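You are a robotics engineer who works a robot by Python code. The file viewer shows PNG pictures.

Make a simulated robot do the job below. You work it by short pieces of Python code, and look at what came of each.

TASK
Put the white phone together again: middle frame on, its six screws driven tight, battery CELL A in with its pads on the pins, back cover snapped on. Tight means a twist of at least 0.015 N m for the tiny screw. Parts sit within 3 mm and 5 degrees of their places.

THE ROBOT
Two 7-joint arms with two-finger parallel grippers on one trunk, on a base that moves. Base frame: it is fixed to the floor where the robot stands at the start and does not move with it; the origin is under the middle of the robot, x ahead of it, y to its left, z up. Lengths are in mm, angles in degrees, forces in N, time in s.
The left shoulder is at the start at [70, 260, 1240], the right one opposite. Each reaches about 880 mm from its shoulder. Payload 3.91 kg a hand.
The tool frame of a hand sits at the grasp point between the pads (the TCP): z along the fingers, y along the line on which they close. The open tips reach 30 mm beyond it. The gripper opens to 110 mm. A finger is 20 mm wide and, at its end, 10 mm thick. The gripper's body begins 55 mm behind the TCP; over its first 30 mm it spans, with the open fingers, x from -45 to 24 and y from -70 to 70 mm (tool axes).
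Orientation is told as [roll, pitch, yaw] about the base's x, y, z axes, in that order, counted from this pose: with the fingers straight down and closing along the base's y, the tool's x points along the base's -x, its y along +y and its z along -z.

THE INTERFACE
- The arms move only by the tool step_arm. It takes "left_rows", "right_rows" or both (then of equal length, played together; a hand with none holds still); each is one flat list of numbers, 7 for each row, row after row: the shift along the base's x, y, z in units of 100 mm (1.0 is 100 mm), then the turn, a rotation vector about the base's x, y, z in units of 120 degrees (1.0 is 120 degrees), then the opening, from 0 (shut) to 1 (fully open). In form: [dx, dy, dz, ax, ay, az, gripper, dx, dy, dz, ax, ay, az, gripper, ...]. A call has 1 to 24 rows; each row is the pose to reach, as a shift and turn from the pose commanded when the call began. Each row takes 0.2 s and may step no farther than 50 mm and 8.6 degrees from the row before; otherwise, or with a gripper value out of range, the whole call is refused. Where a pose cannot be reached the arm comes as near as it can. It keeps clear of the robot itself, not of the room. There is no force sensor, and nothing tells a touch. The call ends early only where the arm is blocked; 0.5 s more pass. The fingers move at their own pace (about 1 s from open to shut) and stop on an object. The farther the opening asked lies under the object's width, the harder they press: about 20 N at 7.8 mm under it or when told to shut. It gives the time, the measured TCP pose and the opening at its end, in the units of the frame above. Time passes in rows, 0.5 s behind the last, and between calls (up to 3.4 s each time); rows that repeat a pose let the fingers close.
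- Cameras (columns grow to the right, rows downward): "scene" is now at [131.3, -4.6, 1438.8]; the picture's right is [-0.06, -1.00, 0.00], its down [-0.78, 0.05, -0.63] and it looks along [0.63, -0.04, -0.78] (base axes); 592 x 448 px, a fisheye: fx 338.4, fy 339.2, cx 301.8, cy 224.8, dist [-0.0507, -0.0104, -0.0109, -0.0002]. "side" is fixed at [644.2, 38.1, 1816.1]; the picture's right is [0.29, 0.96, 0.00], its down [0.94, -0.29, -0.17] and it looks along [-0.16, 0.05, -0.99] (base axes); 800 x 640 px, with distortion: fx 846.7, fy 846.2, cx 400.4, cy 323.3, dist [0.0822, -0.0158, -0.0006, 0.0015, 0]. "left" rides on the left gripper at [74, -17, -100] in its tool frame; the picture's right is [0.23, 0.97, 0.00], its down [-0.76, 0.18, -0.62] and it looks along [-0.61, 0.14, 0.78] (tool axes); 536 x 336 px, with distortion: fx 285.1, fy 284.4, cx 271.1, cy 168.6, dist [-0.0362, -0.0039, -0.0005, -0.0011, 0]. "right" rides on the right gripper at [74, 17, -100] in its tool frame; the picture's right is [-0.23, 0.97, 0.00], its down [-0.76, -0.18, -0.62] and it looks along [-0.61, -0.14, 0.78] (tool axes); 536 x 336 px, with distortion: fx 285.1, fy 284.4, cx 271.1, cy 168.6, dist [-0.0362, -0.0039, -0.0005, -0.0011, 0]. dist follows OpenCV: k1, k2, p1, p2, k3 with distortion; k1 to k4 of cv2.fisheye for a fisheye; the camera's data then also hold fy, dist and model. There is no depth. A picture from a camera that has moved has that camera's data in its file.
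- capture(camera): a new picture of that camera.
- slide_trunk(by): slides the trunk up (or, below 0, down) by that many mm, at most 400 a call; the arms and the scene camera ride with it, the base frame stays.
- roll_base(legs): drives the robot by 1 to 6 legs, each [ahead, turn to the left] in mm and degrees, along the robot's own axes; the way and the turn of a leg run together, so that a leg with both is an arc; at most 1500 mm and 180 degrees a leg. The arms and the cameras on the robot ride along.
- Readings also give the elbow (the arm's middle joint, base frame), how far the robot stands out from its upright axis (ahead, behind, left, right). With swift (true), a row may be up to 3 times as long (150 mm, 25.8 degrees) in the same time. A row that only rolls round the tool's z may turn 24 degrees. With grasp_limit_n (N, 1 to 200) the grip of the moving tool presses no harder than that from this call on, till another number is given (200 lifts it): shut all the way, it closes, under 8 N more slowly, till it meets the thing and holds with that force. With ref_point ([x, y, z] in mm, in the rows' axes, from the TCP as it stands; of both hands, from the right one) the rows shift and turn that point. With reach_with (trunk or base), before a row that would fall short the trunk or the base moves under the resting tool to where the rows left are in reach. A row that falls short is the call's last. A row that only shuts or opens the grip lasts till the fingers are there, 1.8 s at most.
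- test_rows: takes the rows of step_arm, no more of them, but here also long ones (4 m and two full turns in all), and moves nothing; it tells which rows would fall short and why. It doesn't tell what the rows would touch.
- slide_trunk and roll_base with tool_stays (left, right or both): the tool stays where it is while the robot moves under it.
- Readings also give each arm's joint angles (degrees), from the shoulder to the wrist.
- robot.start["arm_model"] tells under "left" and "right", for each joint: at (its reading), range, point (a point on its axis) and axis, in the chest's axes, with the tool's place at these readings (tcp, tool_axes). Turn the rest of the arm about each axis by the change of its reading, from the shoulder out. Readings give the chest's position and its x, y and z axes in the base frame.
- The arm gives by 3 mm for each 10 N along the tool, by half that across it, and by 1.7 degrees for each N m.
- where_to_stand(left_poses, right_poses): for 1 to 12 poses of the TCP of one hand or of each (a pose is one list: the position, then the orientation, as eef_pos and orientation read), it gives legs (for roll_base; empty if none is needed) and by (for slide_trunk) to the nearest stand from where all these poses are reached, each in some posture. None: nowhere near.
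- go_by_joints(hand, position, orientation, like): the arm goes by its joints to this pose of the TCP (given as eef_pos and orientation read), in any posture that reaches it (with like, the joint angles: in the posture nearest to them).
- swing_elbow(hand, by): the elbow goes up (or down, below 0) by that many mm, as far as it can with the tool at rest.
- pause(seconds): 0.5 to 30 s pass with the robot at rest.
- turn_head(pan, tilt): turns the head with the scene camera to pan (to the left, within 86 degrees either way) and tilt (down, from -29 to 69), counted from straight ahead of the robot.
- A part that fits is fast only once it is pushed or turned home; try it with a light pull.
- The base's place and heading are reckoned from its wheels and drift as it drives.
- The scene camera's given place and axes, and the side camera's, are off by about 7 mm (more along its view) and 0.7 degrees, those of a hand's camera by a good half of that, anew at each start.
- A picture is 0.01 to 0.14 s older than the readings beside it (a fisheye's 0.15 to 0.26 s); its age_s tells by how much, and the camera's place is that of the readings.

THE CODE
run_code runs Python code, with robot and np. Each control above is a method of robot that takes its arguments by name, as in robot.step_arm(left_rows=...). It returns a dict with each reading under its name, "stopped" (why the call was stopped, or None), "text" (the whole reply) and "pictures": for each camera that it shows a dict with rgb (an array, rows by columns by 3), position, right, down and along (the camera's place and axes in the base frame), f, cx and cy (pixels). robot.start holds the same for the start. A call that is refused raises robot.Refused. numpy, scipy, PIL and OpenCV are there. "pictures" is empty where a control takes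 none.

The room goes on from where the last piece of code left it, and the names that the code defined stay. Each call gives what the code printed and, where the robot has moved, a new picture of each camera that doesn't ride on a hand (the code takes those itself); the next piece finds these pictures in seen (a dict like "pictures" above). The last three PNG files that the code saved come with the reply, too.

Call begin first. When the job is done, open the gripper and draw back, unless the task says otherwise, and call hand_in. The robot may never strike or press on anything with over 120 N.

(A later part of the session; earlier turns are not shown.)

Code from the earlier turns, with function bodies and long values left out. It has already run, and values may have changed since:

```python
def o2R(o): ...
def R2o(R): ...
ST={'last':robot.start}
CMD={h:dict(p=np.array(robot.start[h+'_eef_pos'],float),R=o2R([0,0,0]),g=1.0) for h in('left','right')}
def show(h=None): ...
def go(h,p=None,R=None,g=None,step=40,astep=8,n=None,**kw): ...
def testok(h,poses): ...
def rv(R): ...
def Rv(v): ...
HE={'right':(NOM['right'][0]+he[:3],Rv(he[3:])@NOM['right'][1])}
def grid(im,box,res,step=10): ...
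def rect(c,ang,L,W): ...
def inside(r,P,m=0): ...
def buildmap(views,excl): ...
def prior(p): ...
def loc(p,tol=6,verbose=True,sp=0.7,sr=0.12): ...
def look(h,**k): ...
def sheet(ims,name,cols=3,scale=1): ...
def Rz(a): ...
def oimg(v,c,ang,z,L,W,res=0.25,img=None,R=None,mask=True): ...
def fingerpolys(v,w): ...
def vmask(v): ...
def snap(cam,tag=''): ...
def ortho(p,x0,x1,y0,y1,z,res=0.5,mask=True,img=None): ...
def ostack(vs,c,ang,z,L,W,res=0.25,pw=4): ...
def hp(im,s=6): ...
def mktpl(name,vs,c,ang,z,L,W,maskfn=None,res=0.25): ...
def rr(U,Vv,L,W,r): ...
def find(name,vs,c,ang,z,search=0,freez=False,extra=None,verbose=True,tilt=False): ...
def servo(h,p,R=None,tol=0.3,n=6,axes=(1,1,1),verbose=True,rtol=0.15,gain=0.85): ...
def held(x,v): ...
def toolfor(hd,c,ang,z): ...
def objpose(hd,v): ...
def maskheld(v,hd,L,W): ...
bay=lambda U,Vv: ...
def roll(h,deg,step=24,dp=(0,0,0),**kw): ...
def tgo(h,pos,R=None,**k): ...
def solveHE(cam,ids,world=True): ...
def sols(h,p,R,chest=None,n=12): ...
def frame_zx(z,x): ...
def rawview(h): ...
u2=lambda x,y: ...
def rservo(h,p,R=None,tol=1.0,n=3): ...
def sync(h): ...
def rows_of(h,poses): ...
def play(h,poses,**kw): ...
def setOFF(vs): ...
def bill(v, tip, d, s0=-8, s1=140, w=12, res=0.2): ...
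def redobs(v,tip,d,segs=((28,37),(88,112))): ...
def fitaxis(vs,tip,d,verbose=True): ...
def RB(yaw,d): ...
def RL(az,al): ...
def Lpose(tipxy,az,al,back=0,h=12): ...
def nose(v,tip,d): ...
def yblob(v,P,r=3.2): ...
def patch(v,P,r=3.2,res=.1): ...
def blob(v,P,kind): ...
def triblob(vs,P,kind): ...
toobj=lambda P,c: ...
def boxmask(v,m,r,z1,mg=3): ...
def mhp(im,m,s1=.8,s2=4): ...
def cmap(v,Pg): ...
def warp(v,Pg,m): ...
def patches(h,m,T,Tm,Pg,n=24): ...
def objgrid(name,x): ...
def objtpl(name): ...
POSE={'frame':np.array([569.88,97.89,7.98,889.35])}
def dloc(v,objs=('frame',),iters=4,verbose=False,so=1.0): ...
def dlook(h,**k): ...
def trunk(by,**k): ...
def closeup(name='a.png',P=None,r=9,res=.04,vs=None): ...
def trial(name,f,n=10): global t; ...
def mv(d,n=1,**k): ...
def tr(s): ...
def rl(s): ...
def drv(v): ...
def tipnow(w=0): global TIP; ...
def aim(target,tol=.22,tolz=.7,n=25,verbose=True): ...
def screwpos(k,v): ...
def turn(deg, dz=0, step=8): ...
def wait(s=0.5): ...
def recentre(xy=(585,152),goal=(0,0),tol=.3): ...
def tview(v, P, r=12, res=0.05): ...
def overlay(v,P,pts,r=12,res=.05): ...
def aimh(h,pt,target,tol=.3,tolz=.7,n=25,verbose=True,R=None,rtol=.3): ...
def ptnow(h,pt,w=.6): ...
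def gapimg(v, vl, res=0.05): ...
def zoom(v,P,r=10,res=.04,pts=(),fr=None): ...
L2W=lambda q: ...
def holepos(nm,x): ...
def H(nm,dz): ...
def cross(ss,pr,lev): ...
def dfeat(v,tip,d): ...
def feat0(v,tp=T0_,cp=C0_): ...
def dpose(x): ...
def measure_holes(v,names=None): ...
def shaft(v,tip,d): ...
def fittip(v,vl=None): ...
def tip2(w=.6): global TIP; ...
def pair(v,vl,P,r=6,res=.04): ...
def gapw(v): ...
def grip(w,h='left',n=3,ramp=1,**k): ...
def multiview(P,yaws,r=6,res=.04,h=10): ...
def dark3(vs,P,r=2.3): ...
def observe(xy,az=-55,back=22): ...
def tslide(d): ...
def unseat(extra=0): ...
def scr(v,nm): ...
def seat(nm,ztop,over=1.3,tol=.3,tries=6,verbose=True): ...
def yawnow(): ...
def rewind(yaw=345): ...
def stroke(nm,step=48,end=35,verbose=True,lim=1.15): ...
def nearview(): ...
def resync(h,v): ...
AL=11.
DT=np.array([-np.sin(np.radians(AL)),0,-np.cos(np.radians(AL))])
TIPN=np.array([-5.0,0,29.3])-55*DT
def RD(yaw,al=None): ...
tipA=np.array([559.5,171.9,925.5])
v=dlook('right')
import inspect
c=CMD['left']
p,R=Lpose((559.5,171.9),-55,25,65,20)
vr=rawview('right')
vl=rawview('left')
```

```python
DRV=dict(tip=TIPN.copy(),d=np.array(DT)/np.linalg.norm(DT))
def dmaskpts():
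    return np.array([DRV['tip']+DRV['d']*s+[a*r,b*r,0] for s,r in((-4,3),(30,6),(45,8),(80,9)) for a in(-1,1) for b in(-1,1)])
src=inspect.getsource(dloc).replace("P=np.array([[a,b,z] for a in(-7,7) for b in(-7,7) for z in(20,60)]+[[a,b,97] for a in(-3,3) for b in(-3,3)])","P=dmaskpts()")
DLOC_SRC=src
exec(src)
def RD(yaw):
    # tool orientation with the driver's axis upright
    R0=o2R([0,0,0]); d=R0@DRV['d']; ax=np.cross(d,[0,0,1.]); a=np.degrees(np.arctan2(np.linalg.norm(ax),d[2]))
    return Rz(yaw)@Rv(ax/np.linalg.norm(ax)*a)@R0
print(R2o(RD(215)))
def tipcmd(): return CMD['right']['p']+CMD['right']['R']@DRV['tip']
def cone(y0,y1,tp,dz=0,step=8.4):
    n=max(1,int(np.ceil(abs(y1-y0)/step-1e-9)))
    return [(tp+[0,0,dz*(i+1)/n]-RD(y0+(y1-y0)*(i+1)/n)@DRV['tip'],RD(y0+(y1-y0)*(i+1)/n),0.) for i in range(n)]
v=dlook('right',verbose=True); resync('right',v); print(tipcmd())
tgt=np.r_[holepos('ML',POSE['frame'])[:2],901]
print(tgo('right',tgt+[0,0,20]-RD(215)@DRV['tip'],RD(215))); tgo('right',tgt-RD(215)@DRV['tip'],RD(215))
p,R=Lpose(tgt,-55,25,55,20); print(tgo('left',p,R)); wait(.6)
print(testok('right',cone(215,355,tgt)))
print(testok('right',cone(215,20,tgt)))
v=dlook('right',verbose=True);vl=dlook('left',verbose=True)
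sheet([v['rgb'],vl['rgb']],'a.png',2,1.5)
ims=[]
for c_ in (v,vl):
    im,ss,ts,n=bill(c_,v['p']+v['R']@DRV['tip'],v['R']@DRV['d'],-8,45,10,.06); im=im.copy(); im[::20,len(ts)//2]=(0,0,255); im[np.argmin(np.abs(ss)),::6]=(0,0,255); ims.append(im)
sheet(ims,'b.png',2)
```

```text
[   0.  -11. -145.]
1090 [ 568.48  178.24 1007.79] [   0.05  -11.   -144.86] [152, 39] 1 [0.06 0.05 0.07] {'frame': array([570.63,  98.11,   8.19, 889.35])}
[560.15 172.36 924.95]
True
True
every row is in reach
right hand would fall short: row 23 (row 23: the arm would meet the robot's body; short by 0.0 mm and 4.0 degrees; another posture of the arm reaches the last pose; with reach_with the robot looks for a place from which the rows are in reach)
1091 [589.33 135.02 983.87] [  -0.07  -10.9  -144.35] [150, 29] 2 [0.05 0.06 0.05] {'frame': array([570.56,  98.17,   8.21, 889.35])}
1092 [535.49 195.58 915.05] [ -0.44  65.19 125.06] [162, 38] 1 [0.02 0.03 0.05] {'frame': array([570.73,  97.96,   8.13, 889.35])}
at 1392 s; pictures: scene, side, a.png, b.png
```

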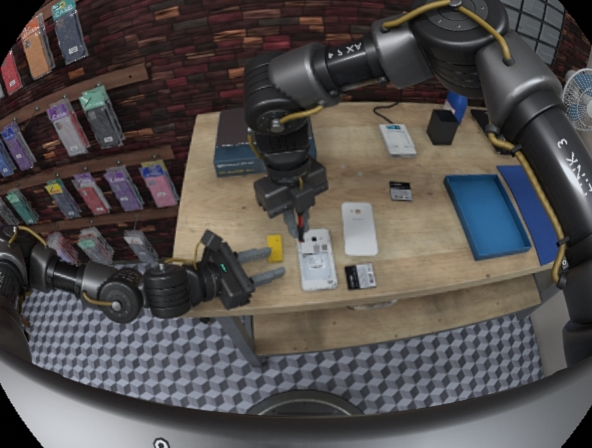

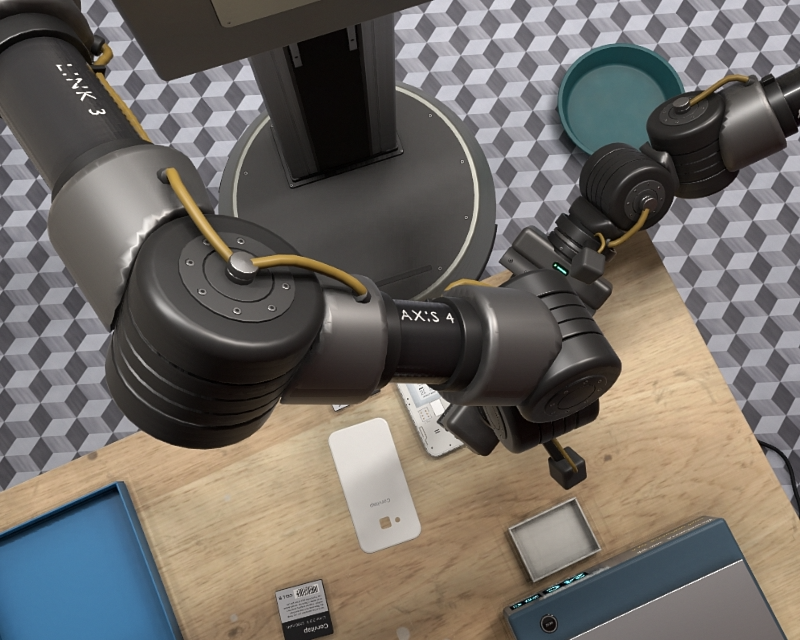

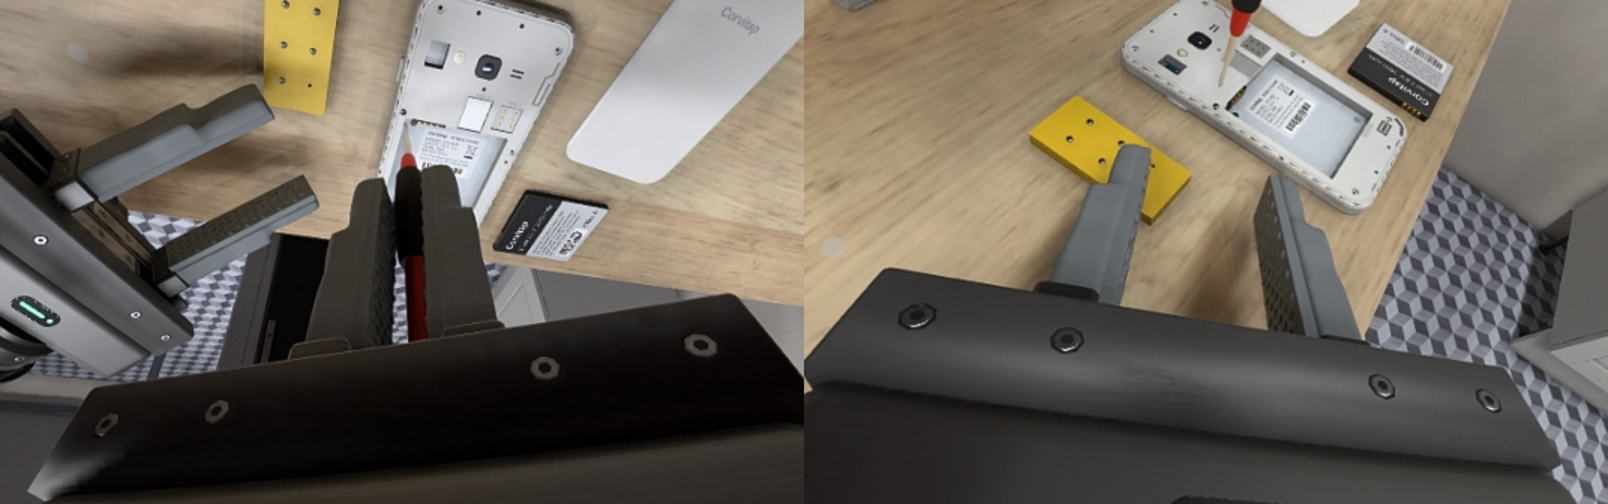

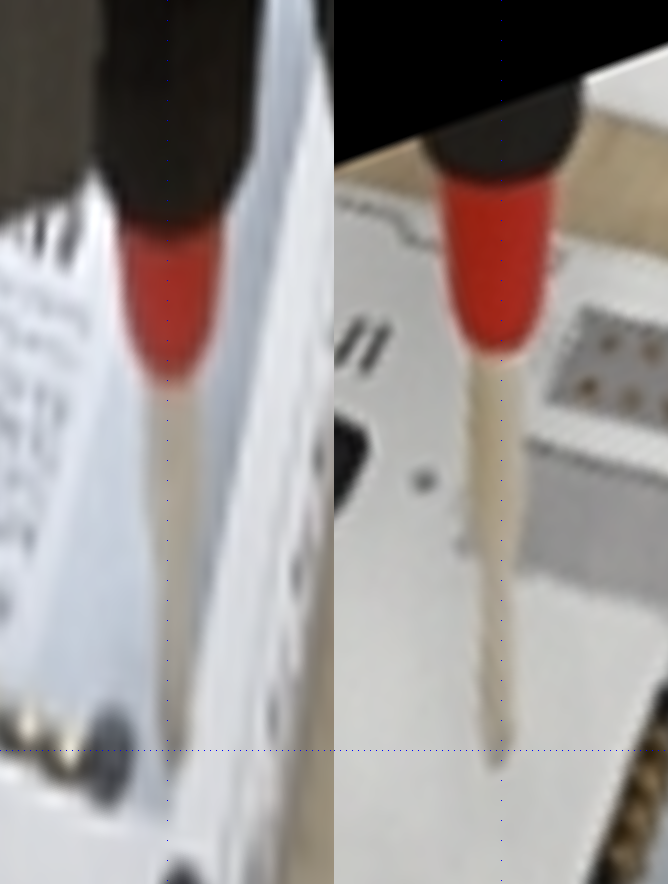

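```python
play('right',cone(215,350,tgt)); 
CAL=[];y=350
for y1 in (350,310,270,225,180,135,90,45):
    if y1!=y: play('right',cone(y,y1,tgt)); y=y1
    wait(.7); v=dlook('right');vl=dlook('left'); CAL.append((v,vl))
    t=v['p']+v['R']@DRV['tip']; print(y,t-tgt,np.degrees((v['R']@DRV['d'])[:2]),v['cnt'],v['sd'][:3],v['obj']['frame'][:3],vl['obj']['frame'][:3],ST['last']['right_joint angles'],ST['last']['chest position'][2])
ims=[]
for k in (0,1):
  for pr in CAL:
    v=pr[0];c_=pr[k]
    im,ss,ts,n=bill(c_,v['p']+v['R']@DRV['tip'],v['R']@DRV['d'],-8,42,7,.1); im=im.copy(); im[::10,len(ts)//2]=(0,0,255); im[np.argmin(np.abs(ss)),::4]=(0,0,255); ims.append(im)
sheet(ims,'b.png',8,1.3)
```

```text
350 [2.04 0.27 0.38] [-0.2  0.3] [269, 21] [0.02 0.04 0.03] [570.67  98.31   8.19] [570.74  97.92   8.12] [109.4, -11.0, -122.6, 103.9, -57.1, 1.4, -146.0] 1278.4
310 [ 0.04 -1.07  0.36] [0.2 0.2] [178, 23] [0.03 0.04 0.04] [570.67  98.01   8.15] [570.75  97.91   8.12] [106.0, -13.6, -118.9, 95.0, -66.7, 9.1, -112.0] 1278.4
270 [ 1.04 -0.7   0.1 ] [0.12 0.06] [178, 33] [0.03 0.05 0.03] [570.65  97.94   8.17] [570.73  97.89   8.14] [103.2, -14.2, -116.7, 85.2, -72.3, 17.2, -81.0] 1275.7
225 [ 1.53 -0.61  0.05] [0.14 0.02] [155, 28] [0.05 0.05 0.05] [570.55  98.16   8.21] [570.73  97.92   8.13] [101.4, -11.6, -116.6, 79.6, -71.1, 24.3, -43.3] 1277.7
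180 [0.09 0.65 0.21] [0.11 0.07] [176, 28] [0.04 0.05 0.03] [570.56  98.26   8.27] [570.71  97.94   8.12] [96.8, -4.0, -109.3, 82.0, -71.6, 20.5, -1.8] 1280.9
135 [ 0.49  0.22 -0.07] [-0.08  0.08] [198, 34] [0.04 0.04 0.03] [570.68  98.26   8.33] [570.71  97.92   8.1 ] [94.4, 3.9, -104.1, 91.9, -68.3, 11.6, 45.6] 1278.1
90 [ 1.19 -0.02 -0.53] [-0.21  0.09] [185, 34] [0.03 0.04 0.03] [570.62  98.33   8.38] [570.72  97.91   8.13] [92.8, 7.5, -100.4, 101.8, -68.8, -0.6, 95.7] 1274.8
45 [1.16 0.95 1.23] [-0.03  0.13] [195, 27] [0.03 0.05 0.04] [570.74  98.45   8.19] [570.73  97.9    8.12] [94.0, 3.6, -103.0, 106.0, -71.0, -9.0, 148.2] 1282.4
at 1412 s; pictures: scene, side, b.png
```

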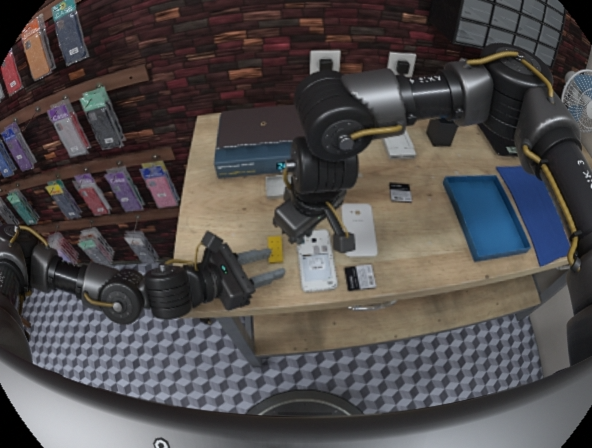

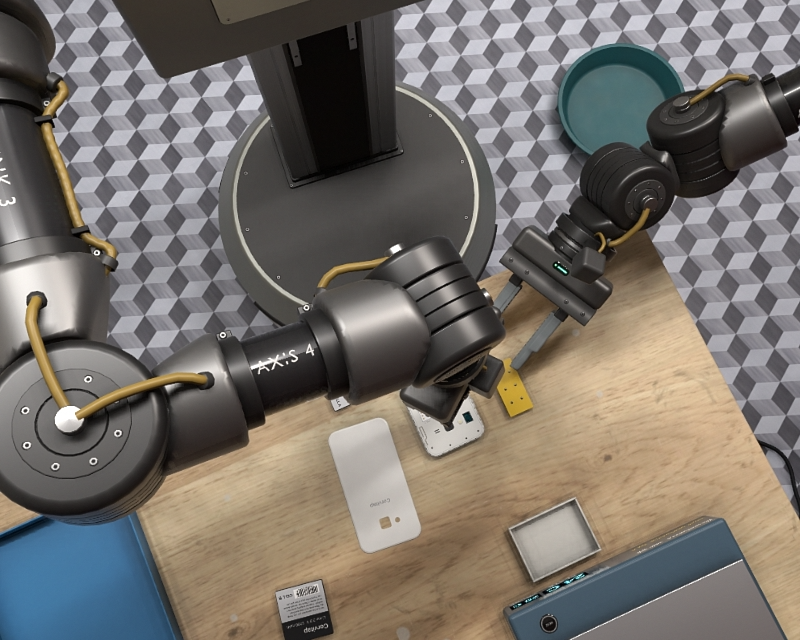

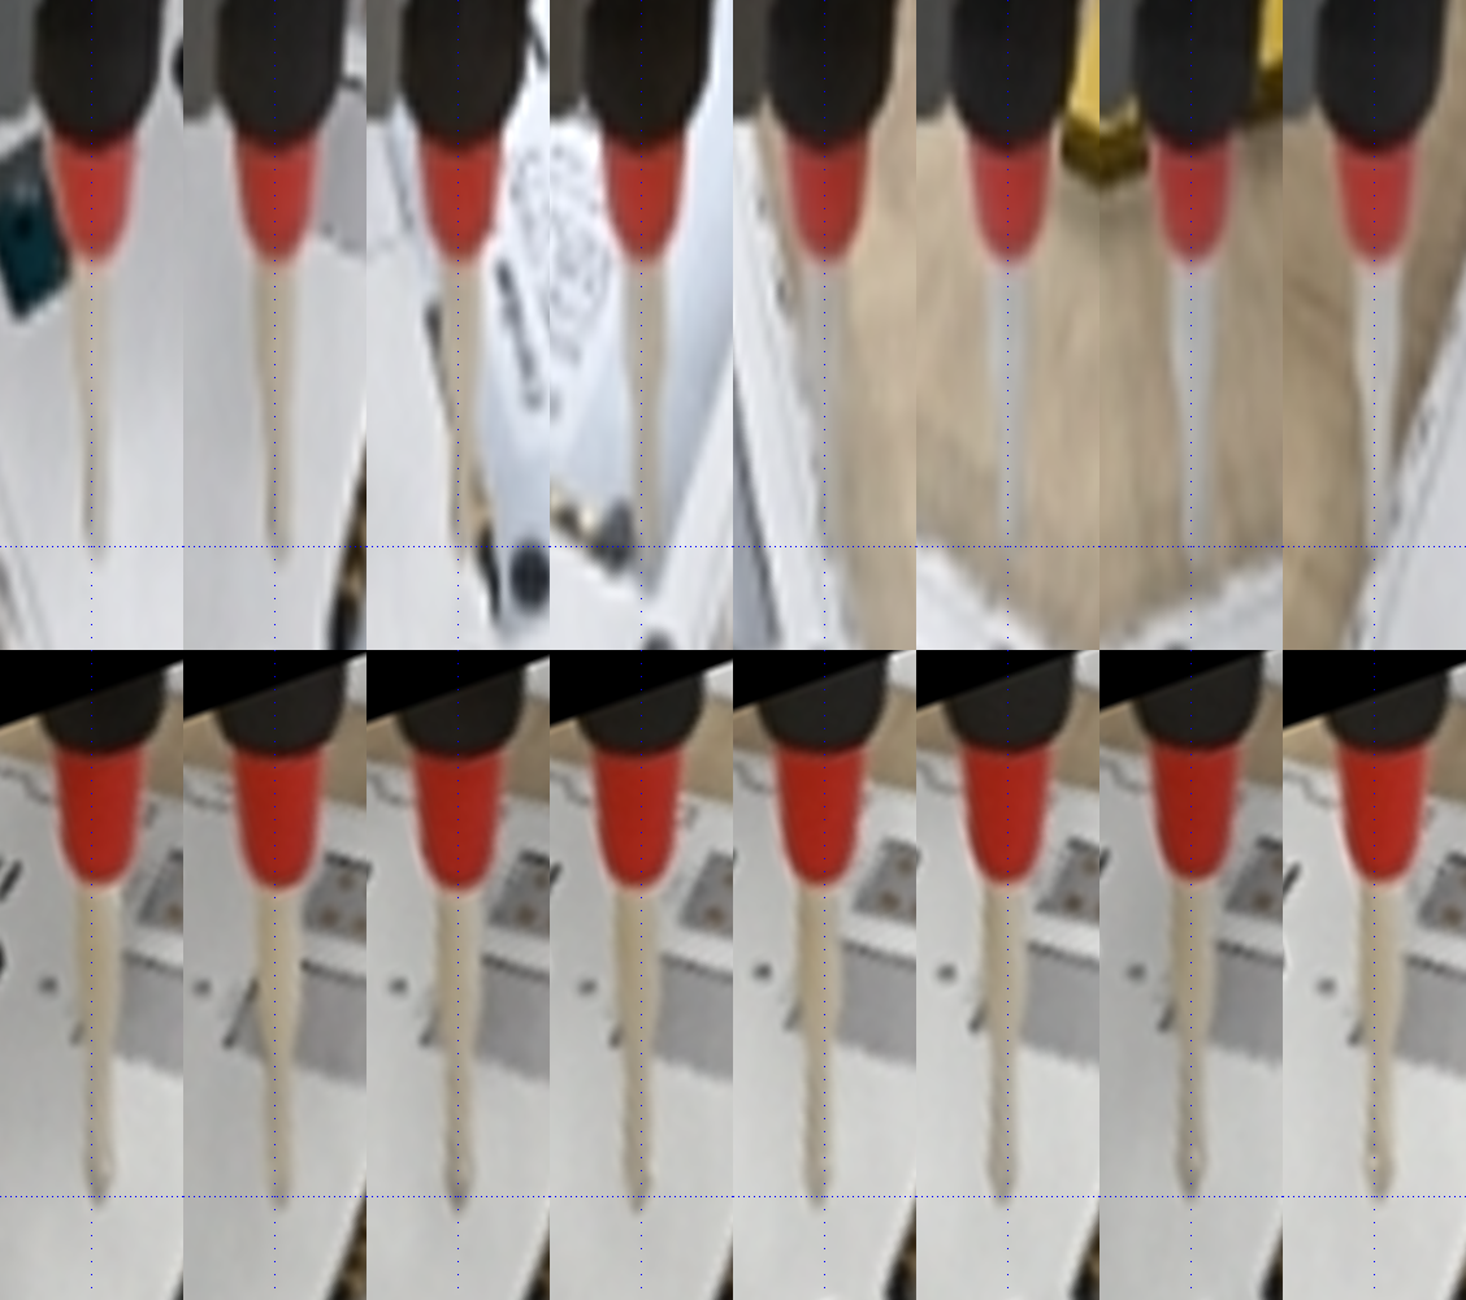

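```python
def shaft2(v,tip,d,s0=2,s1=8):
    im,ss,ts,n=bill(v,tip,d,-7,16,3.5,.05);f=im.astype(float);g_=f[...,2]
    k=(ss>s0)&(ss<s1);pr=g_[k].mean(0);bg=np.interp(ts,[-3,3],[pr[:15].mean(),pr[-15:].mean()]);q=np.clip(bg-pr,0,None);amp=q.max();q=np.clip(q-.3*amp,0,None);tc=(q@ts)/q.sum()
    c=np.abs(ts-tc)<.4;pr=g_[:,c].mean(1);lev=(np.median(pr[k])+np.median(pr[(ss<-2.5)&(ss>-4)]))/2;kk=(ss<4)&(ss>-3)
    return tc,cross(ss[kk],pr[kk],lev),n,amp
rows=[]
for v,vl in CAL:
    t=v['p']+v['R']@DRV['tip'];d=v['R']@DRV['d']
    a=shaft2(vl,t,d);b=nose(vl,t,d);ar=shaft2(v,t,d);br=nose(v,t,d)
    nT=v['R'].T@a[2]
    print(round(R2o(v['R'])[2]%360),'L',np.round([a[0],a[1],a[3],b[0],b[1]],2),'R',np.round([ar[0],ar[1],ar[3],br[0],br[1]],2),nT,v['R'].T@ar[2])
    rows.append((nT,a[0],b[0],a[1],b[1],v))
e1=np.cross([0,1,0],DRV['d']);e1/=np.linalg.norm(e1);e2=np.cross(DRV['d'],e1)
A=np.array([[r[0]@e1,r[0]@e2,1] for r in rows])
for j in(1,2):
    b=np.array([r[j] for r in rows]);x=np.linalg.lstsq(A,b,rcond=None)[0];print(x[0]*e1+x[1]*e2,x[2],b-A@x)
```

```text
351 L [ 0.37 -0.65 52.09  0.62 30.  ] R [ 0.13 -0.4  59.52  0.1  27.67] [ 0.77 -0.62 -0.15] [ 0.17 -0.99 -0.03]
311 L [ 0.15 -0.76 44.03  0.28 29.77] R [ 0.11 -0.89 60.5   0.16 27.56] [ 0.21 -0.98 -0.04] [ 0.17 -0.99 -0.03]
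270 L [-0.08 -1.24 59.05  0.04 29.69] R [ 0.74 -0.84 70.05  0.21 27.61] [-0.46 -0.88  0.09] [ 0.17 -0.99 -0.03]
225 L [-0.41 -1.11 61.72 -0.29 29.83] R [ 0.24 -2.64 50.24  0.25 27.64] [-0.94 -0.28  0.18] [ 0.17 -0.99 -0.03]
180 L [-0.63 -0.66 66.62 -0.35 30.05] R [ 0.98 -1.16 24.85  0.26 27.49] [-0.87  0.47  0.17] [ 0.17 -0.99 -0.03]
136 L [-0.49 -0.57 64.37 -0.13 30.16] R [-1.23  3.23  0.6   0.22 27.44] [-0.29  0.95  0.06] [ 0.17 -0.99 -0.03]
91 L [-0.13 -0.16 57.4   0.3  30.35] R [ 2.66 -2.17  0.42  0.13 27.37] [ 0.46  0.88 -0.09] [ 0.17 -0.99 -0.03]
46 L [ 0.31 -0.28 62.75  0.65 30.2 ] R [ 0.15 -2.03 34.82  0.09 27.44] [ 0.94  0.29 -0.18] [ 0.17 -0.99 -0.03]
[ 0.43 -0.24 -0.08] -0.10788474038534743 [-0.01 -0.07  0.03  0.05 -0.02 -0.03 -0.02  0.07]
[ 0.5 -0.1 -0.1] 0.14957864880264204 [ 0.01 -0.08  0.04  0.02 -0.   -0.03 -0.01  0.04]
at 1412 s; pictures: none, as the robot has not moved
```

```python
DRV['tip']=DRV['tip']+np.array([.45,-.15,-.09]); DRV['tip0']=DRV['tip'].copy(); DRV['d0']=DRV['d'].copy()
def nosedev(v,vl=None):
    # shift of the red nose from its expected place, in tool axes
    t=v['p']+v['R']@DRV['tip'];d=v['R']@DRV['d'];A=[];b=[]
    for c_,l0,s0 in((v,0.,None),(vl,.15,1)):
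        if c_ is None: continue
        o=nose(c_,t,d)
        if o is None or o[3]<30: continue
        c=c_['position']-(t+d*31);m=c-d*(c@d);te=(c@d)/np.linalg.norm(m)
        A+=[v['R'].T@o[2],v['R'].T@(d-m/(m@m)*(c@d))*(.4 if s0 is None else .7)]
        b+=[o[0]-l0,(o[1]-(DRV['sR'] if s0 is None else 31.6-2.36*te))*(.4 if s0 is None else .7)]
    A=np.vstack([A,np.eye(3)*.1]);b=np.r_[b,0,0,0]
    return np.linalg.lstsq(A,b,rcond=None)[0]
DRV['sR']=np.mean([nose(v,v['p']+v['R']@DRV['tip'],v['R']@DRV['d'])[1] for v,vl in CAL]); print(DRV['sR'])
for v,vl in CAL: print(nosedev(v,vl),end=' ')
def drv(v): return v['p']+v['R']@DRV['tip'],v['R']@DRV['d']
def tipnow(w=0):
    if w: wait(w)
    v=dlook('right'); return v,drv(v)[0]
def tip2(w=.6):
    if w: wait(w)
    v=dlook('right');vl=dlook('left');v['dev']=nosedev(v,vl);return v,vl,drv(v)[0]
def aim(target,tol=.22,tolz=.7,n=25,verbose=True):
    bs=[]
    for i in range(n+1):
        v,t=tipnow(.6);g_=target(v) if callable(target) else np.array(target,float);e=g_-t
        bs.append(CMD['right']['p']-t);b=.5*np.mean(bs[-5:],0)+.5*bs[-1]
        if (np.hypot(*e[:2])<tol and abs(e[2])<tolz) or i==n: break
        d=g_+b-CMD['right']['p']
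        if np.linalg.norm(d)<.7: d[2]=np.sqrt(.7**2-d[0]**2-d[1]**2)*(1 if d[2]>-.15 else -1)
        go('right',CMD['right']['p']+d,step=10)
    if verbose: print('aim',i,'tip',t,'err',e)
    return v,t
YAW={'y':45.}
def yawnow(): return YAW['y']
def turnto(y1,dp=(0,0,0),step=8.4):
    y0=YAW['y'];tp=tipcmd();n=max(1,int(np.ceil(abs(y1-y0)/step-1e-9)));ps=[]
    for i in range(n):
        R=RD(y0+(y1-y0)*(i+1)/n);ps.append((tp+np.array(dp)*(i+1)/n-R@DRV['tip'],R,0.))
    ok=play('right',ps);YAW['y']=y1 if ok else R2o(CMD['right']['R'])[2]%360; return ok
turnto(300)
v,t=aim(lambda v:np.r_[scr(v,'ML')[:2],892.4],tol=.25,tolz=.6)
v,vl,t=tip2();print(t,v['dev'])
ims=pair(v,vl,scr(v,'ML')+[0,0,1])
tslide(890.1-t[2]); v,vl,t=tip2();print(t-scr(v,'ML'),t[2],v['dev']);ims+=pair(v,vl,scr(v,'ML')+[0,0,1])
sheet(ims,'a.png',4)
```

```text
28.094213619169757
[ 0.06  0.13 -0.25] [-0.05  0.08  0.01] [-0.02  0.02  0.02] [ 0.02 -0.02 -0.04] [ 0.02 -0.03  0.01] [-0.    0.    0.12] [0.05 0.08 0.  ] [ 0.06  0.15 -0.07] aim 3 tip [579.85 129.46 892.4 ] err [ 0.03 -0.13  0.  ]
[579.88 129.42 892.4 ] [0.14 0.12 0.18]
[-0.52  0.19  2.03] 891.3768274207825 [0.1  0.11 0.23]
at 1425 s; pictures: scene, side, a.png
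```

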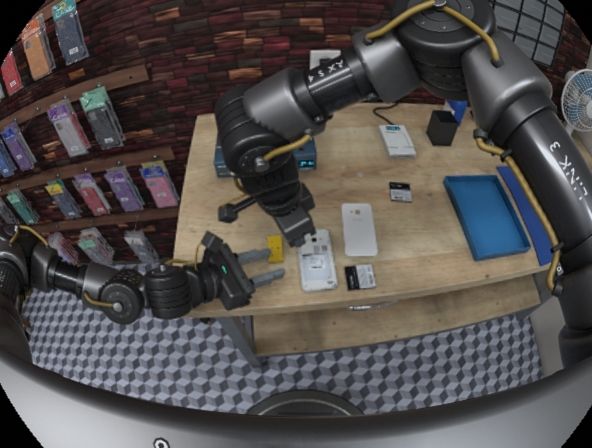

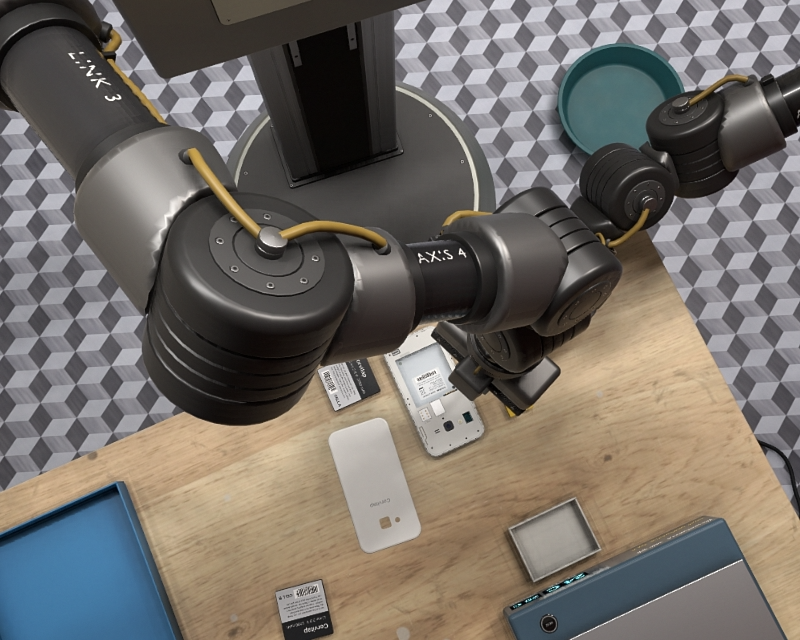

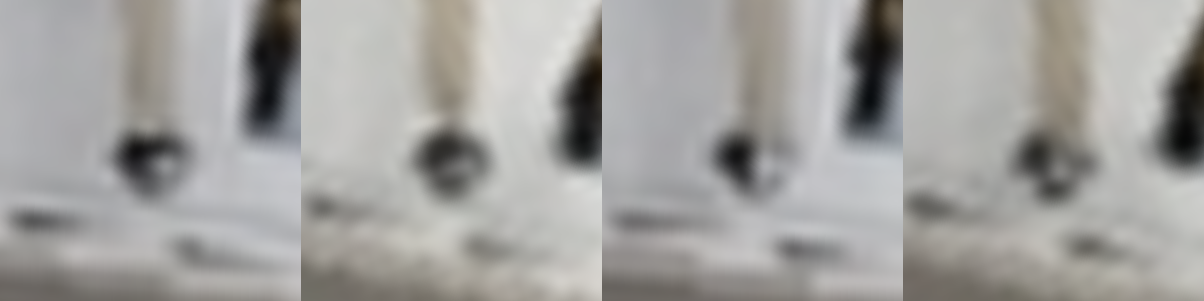

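```python
ims=[];ims2=[]
for k in range(8):
    turnto(yawnow()-16); v,vl,t=tip2(); e=t-scr(v,'ML')
    print(yawnow(),e[:2],t[2].round(2),v['dev'],v['obj']['frame'][:3],vl['obj']['frame'][:3])
    a=pair(v,vl,scr(v,'ML')+[0,0,1],4,.04);ims.append(a[0]);ims2.append(a[1])
    if np.hypot(*e[:2])>1.3: break
sheet(ims+ims2,'a.png',len(ims))
```

```text
284 [-0.33  0.12] 891.37 [0.26 0.11 0.11] [570.65  97.97   8.13] [570.73  97.9    8.11]
268 [ 0.09 -0.42] 891.33 [0.34 0.16 0.09] [570.61  97.93   8.14] [570.72  97.9    8.07]
252 [-0.15 -0.17] 891.3 [ 0.4   0.05 -0.12] [570.55  97.97   8.19] [570.74  97.88   8.06]
236 [-0.75  0.03] 891.32 [ 0.41  0.19 -0.12] [570.51  98.03   8.16] [570.72  97.86   8.06]
220 [-1.03  0.11] 891.34 [ 0.46  0.18 -0.01] [570.53  98.03   8.18] [570.67  97.85   8.07]
204 [-1.29  0.44] 891.32 [ 0.57  0.16 -0.07] [570.47  98.14   8.16] [570.63  97.84   8.06]
at 1433 s; pictures: scene, side, a.png
```

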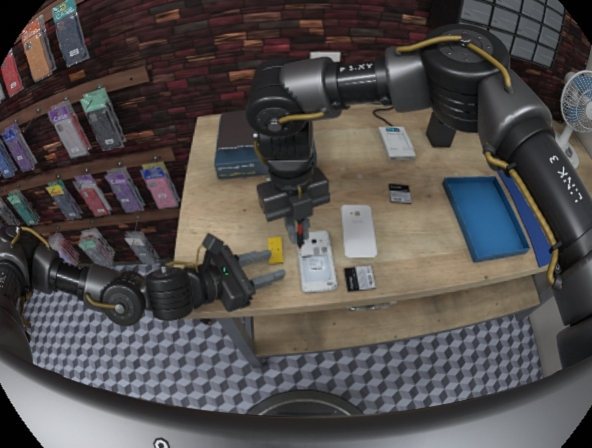

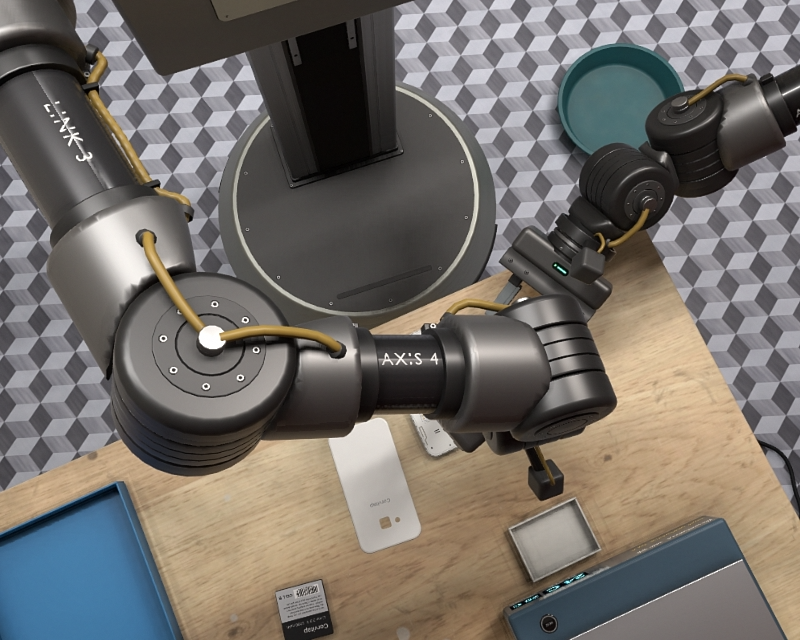

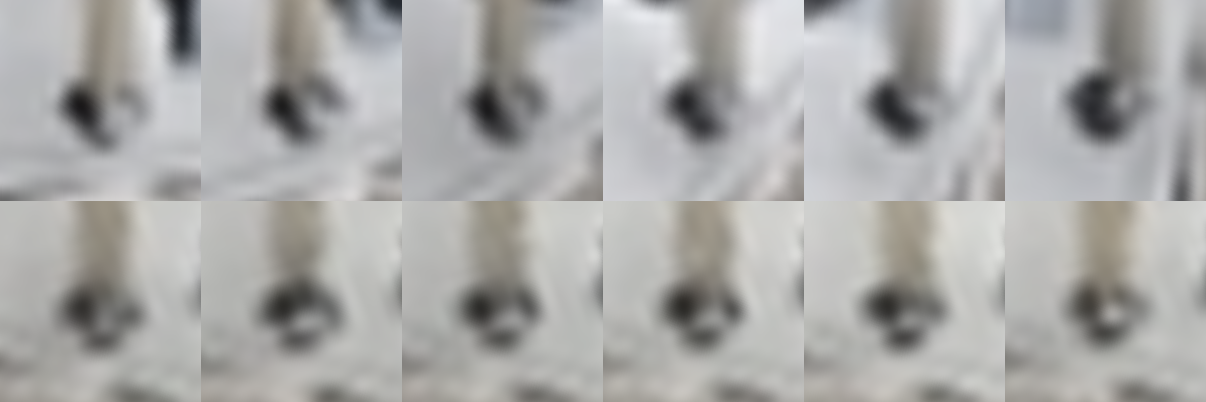

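```python
v0=v;vl0=vl
unseat(2); v,vl,t=tip2(); print(t,v['dev'])
ims=[]
for c_,w_ in ((CAL[3][0],CAL[3][0]),(v0,v0),(v,v),(CAL[3][1],CAL[3][0]),(vl0,v0),(vl,v)):
    im,ss,ts,n=bill(c_,*drv(w_),-8,130,10,.125); im=im.copy(); im[::10,len(ts)//2]=(0,0,255); im[np.argmin(np.abs(ss)),::4]=(0,0,255); ims.append(im)
sheet(ims,'b.png',6)
for c_ in [c[0] for c in CAL]+[v0,v]:
    try: print(dfeat(c_,*drv(c_))[0])
    except Exception as e: print(e)
```

```text
[578.58 129.81 893.93] [ 0.55  0.16 -0.08]
[  0.15  31.14   1.9  109.36  78.33]
[  0.16  31.15   1.41 109.32  78.35]
[  0.15  31.16   1.37 109.46  78.34]
[  0.27  31.17   0.1  109.46  78.3 ]
[  0.32  31.15   0.19 109.42  78.39]
[  0.27  31.07   0.49 109.42  78.36]
[  0.21  31.01   1.7  109.35  78.34]
[  0.13  30.93   1.92 109.35  78.26]
[  0.22  30.67   0.54 109.41  78.58]
[  0.22  30.67   0.53 109.44  78.56]
at 1435 s; pictures: scene, side, b.png
```

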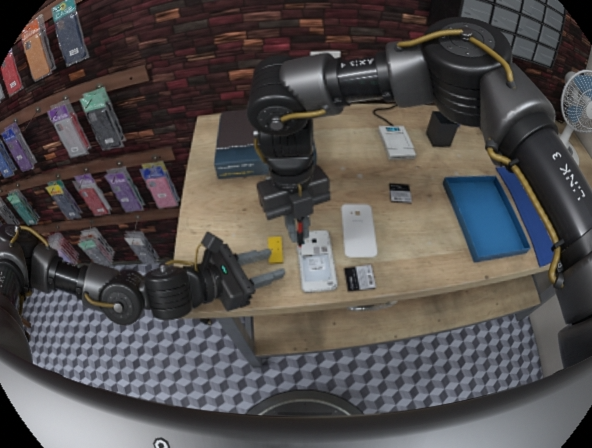

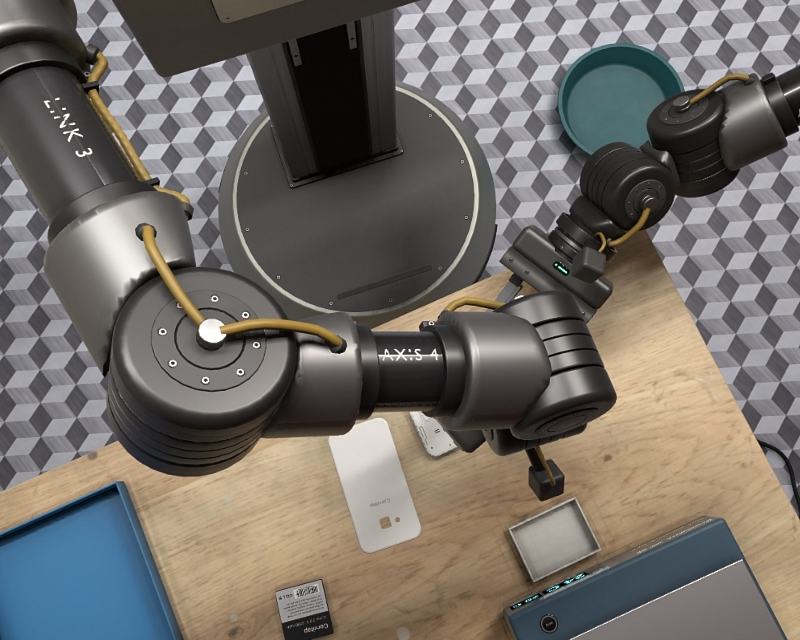

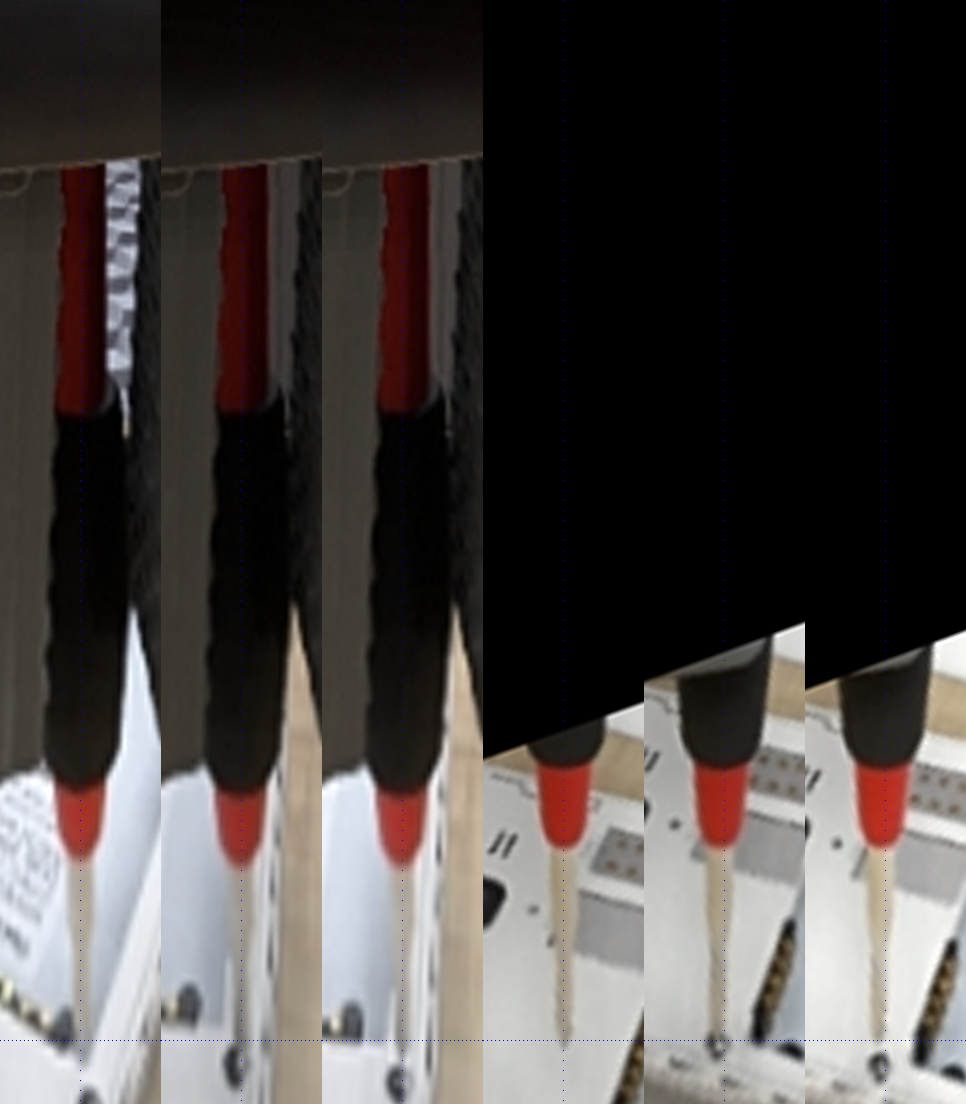

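```python
F0=np.nanmean([dfeat(c[0],c[0]['p']+c[0]['R']@DRV['tip0'],c[0]['R']@DRV['d0'])[0] for c in CAL],0);print(F0)
NR0=np.mean([nose(c[0],c[0]['p']+c[0]['R']@DRV['tip0'],c[0]['R']@DRV['d0'])[:2] for c in CAL],0);print(NR0)
E1=np.cross(DRV['d0'],[0,-1,0]);E1/=np.linalg.norm(E1);E1*=np.sign(E1[0]);E2=np.array([0,1.,0]);SP=66.
DRV['x']=np.zeros(4)
def Gm(s): return np.stack([E1*(1-s/SP),E2*(1-s/SP*.5),E1*s/SP,DRV['d0']],1)
def dpose(x):
    tp=DRV['tip0']+Gm(0)@x;cp=DRV['tip0']+DRV['d0']*SP+Gm(SP)@x;d=cp-tp;return tp,d/np.linalg.norm(d)
def fittip(v,vl=None,keep=True):
    x0=DRV['x'].copy();x=x0.copy();cam=HE['right'][0]
    def srow(c,tp,d,s):
        c=c-(tp+d*s);m=c-d*(c@d); return (d-m/(m@m)*(c@d))@Gm(s),(c@d)/np.linalg.norm(m)
    for it in range(3):
        tp,d=dpose(x);T,D=v['p']+v['R']@tp,v['R']@d;f,n=dfeat(v,T,D);n=v['R'].T@n
        J=[srow(cam,tp,d,38)[0],srow(cam,tp,d,84)[0]];r=[f[1]-F0[1],f[4]-F0[4]];sg=[.09,.05]
        o=nose(v,T,D)
        if o is not None and o[3]>30: J+=[n@Gm(31),srow(cam,tp,d,31)[0]];r+=[o[0]-NR0[0],o[1]-NR0[1]];sg+=[.06,.12]
        o=nose(vl,T,D) if vl else None
        if o is not None and o[3]>40:
            row,te=srow(v['R'].T@(vl['position']-v['p']),tp,d,31)
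            J+=[(v['R'].T@o[2])@Gm(31),row];r+=[o[0]-.15,o[1]-(31.6-2.36*te)];sg+=[.08,.2]
        r=np.array(r);w=np.isfinite(r)/np.array(sg);r=np.nan_to_num(r);pw=np.array([1/.8,1/.15,1/.06,1/.12])
        A=np.vstack([np.array(J)*w[:,None],np.diag(pw)]);b=np.r_[r*w,pw*(x0-x)]
        dx=np.linalg.lstsq(A,b,rcond=None)[0];x=x+dx
        if np.abs(dx).max()<.03: break
    v['tipT'],v['dT']=dpose(x);v['x_']=x;v['dres']=(b-A@dx)[:-4]
    if keep: DRV['x']=x;DRV['tip']=v['tipT'].copy()
    return x
def drv(v):
    if 'tipT' not in v: fittip(v)
    return v['p']+v['R']@v['tipT'],v['R']@v['dT']
def tip2(w=.6):
    if w: wait(w)
    v=dlook('right');vl=dlook('left');fittip(v,vl);return v,vl,drv(v)[0]
for a,b in CAL: print(fittip(a,b,False),end='')
for i in range(3): print(fittip(v,vl),v['dres'])
def seat(nm,ztop,over=1.3,tol=.45,tries=6,verbose=True):
    for k in range(tries):
        v,t=aim(lambda v:np.r_[scr(v,nm)[:2],ztop+1.2],tol=.25,tolz=.6,verbose=False)
        tslide(ztop-over-t[2]); v,vl,t=tip2(); e=(t-scr(v,nm))[:2]
        if verbose: print('seat',e,round(t[2],2),DRV['x'])
        if np.hypot(*e)<tol: break
        unseat()
    return v,vl,t
def stroke(nm,e=np.zeros(2),step=42,end=45,verbose=True,lim=1.2,gain=.6,ims=None):
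    out=[]
    while yawnow()-end>5:
        turnto(yawnow()-min(step,yawnow()-end),np.r_[-gain*e,0]); v,vl,t=tip2(.5); e=(t-scr(v,nm))[:2]; out.append((yawnow(),*e,t[2]))
        if verbose: print('  ',round(yawnow()),e,t[2].round(2),DRV['x'],vl['obj']['frame'][:3])
        POSE['frame']=(v['obj']['frame']+vl['obj']['frame'])/2
        if ims is not None: ims.append(np.vstack(pair(v,vl,scr(v,nm)+[0,0,1],4,.04)))
        if np.hypot(*e)>lim: break
    return v,vl,t,np.array(out)
turnto(340)
v,vl,t=seat('ML',891.2,over=1.6)
ims=[];v,vl,t,o=stroke('ML',ims=ims); sheet(ims,'a.png',len(ims))
```

```text
[  0.21  31.1    1.13 109.39  78.33]
[-0.05 28.09]
[-0.07  0.04  0.01  0.03][-0.04  0.05 -0.01  0.02][-0.03 -0.01  0.    0.02][-0.06 -0.07  0.03  0.02][ 0.04 -0.08 -0.01  0.03][ 0.07 -0.02 -0.02 -0.01][ 0.12  0.06 -0.   -0.01][ 0.09  0.1   0.03 -0.05][ 0.92  0.11 -0.01  0.1 ] [ 1.11  0.02 -0.62 -0.41 -0.96 -0.49]
[0.93 0.13 0.   0.12] [ 1.12 -0.21 -0.35 -0.42 -0.83 -0.66]
[0.93 0.14 0.01 0.13] [ 1.09 -0.21 -0.29 -0.43 -0.78 -0.73]
seat [-0.15  0.03] 891.29 [0.77 0.17 0.03 0.06]
   298 [-0.5  -0.48] 891.27 [0.59 0.21 0.04 0.01] [570.62  97.84   8.05]
   256 [-0.22 -0.45] 891.23 [0.42 0.15 0.06 0.03] [570.64  97.84   8.09]
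   214 [-0.19  0.53] 891.37 [0.52 0.03 0.08 0.07] [570.64  97.86   8.04]
   172 [ 0.17 -0.1 ] 891.41 [0.79 0.12 0.04 0.18] [570.64  97.84   8.06]
   130 [0.13 0.5 ] 891.48 [ 1.23  0.18 -0.01  0.24] [570.64  97.83   8.05]
   88 [ 0.86 -0.55] 891.42 [ 1.38  0.22 -0.04  0.25] [570.63  97.84   8.04]
   46 [-0.04  0.02] 891.28 [ 0.79  0.13 -0.01  0.18] [570.65  97.82   8.02]
at 1460 s; pictures: scene, side, a.png
```

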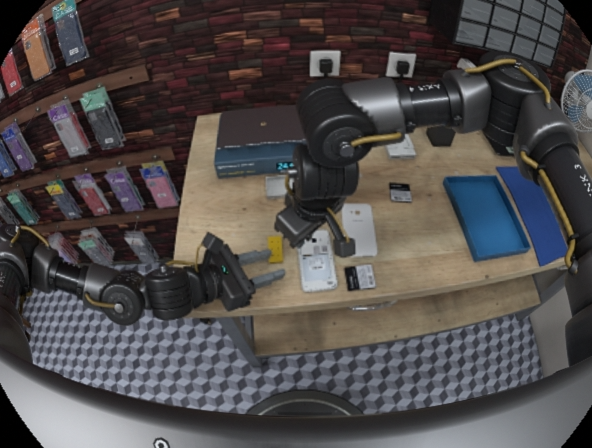

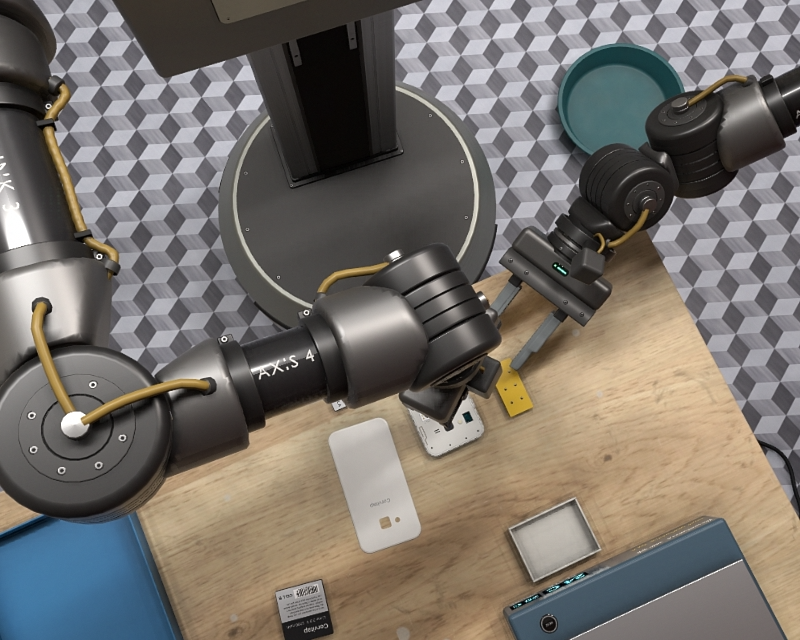

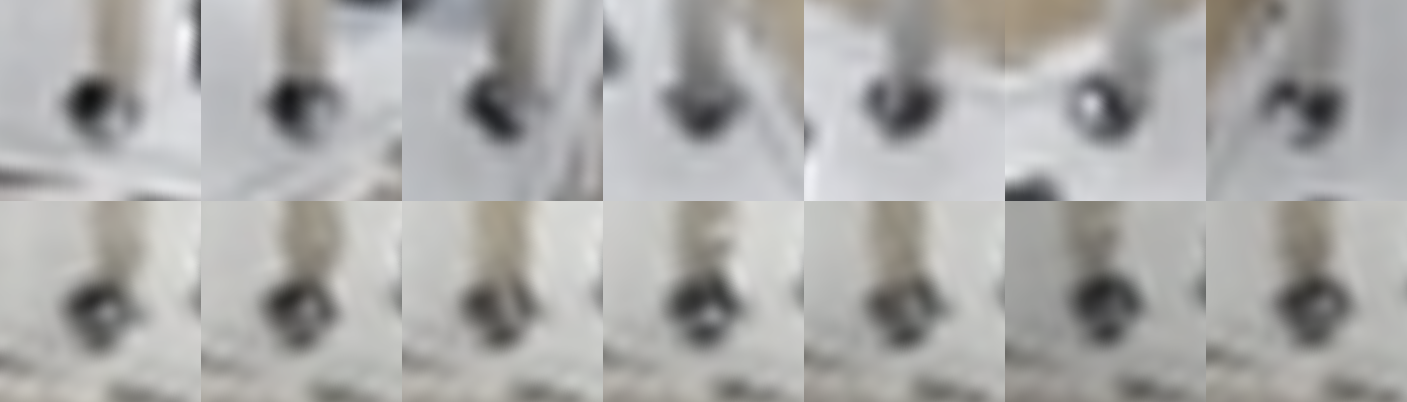

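```python
def rewind(y=340):
    unseat(3); turnto(y)
ims=[]
for k in range(2):
    rewind(); v,vl,t=seat('ML',891.2,over=3.0)
    v,vl,t,o=stroke('ML',ims=ims)
sheet(ims,'a.png',7)
```

```text
seat [-0.69 -0.37] 891.1 [ 0.67  0.01  0.04 -0.01]
seat [ 0.   -0.02] 891.09 [ 0.6   0.    0.05 -0.02]
   298 [-0.13 -0.  ] 891.01 [ 0.16  0.12  0.06 -0.03] [570.68  97.88   7.99]
   256 [-0.42  0.02] 890.97 [0.09 0.21 0.07 0.06] [570.61  97.85   8.  ]
   214 [-0.69  0.42] 891.16 [-0.2   0.11  0.09  0.07] [570.6   97.86   8.  ]
   172 [-0.34  0.48] 891.08 [-0.12  0.04  0.08  0.14] [570.56  97.81   8.01]
   130 [-0.39  0.52] 890.85 [-0.58 -0.08  0.17 -0.13] [570.51  97.76   8.  ]
   88 [0.21 0.46] 890.73 [-1.3   0.15  0.21 -0.1 ] [570.51  97.84   7.96]
   46 [ 0.25 -0.1 ] 890.91 [-0.43 -0.1   0.14  0.21] [570.58  97.89   7.97]
seat [-0.   -0.29] 890.79 [-0.43 -0.04  0.18  0.05]
   298 [-0.14 -0.21] 890.86 [-0.15 -0.01  0.17  0.14] [570.54  97.92   7.97]
   256 [-0.19 -0.44] 890.81 [-0.46 -0.09  0.2   0.17] [570.54  97.82   8.01]
   214 [-0.49  0.15] 890.8 [-1.03 -0.16  0.27  0.07] [570.56  97.89   7.94]
   172 [-0.26  0.69] 890.79 [-0.86 -0.15  0.26  0.15] [570.5   97.97   7.94]
   130 [-0.08  0.64] 890.69 [-1.16 -0.06  0.3   0.05] [570.51  97.98   7.92]
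   88 [0.39 0.67] 890.72 [-0.51 -0.09  0.28  0.16] [570.48  98.01   7.93]
   46 [ 0.49 -1.3 ] 890.37 [-0.83  0.22  0.11  1.22] [570.49  98.02   7.92]
at 1558 s; pictures: scene, side, a.png
```

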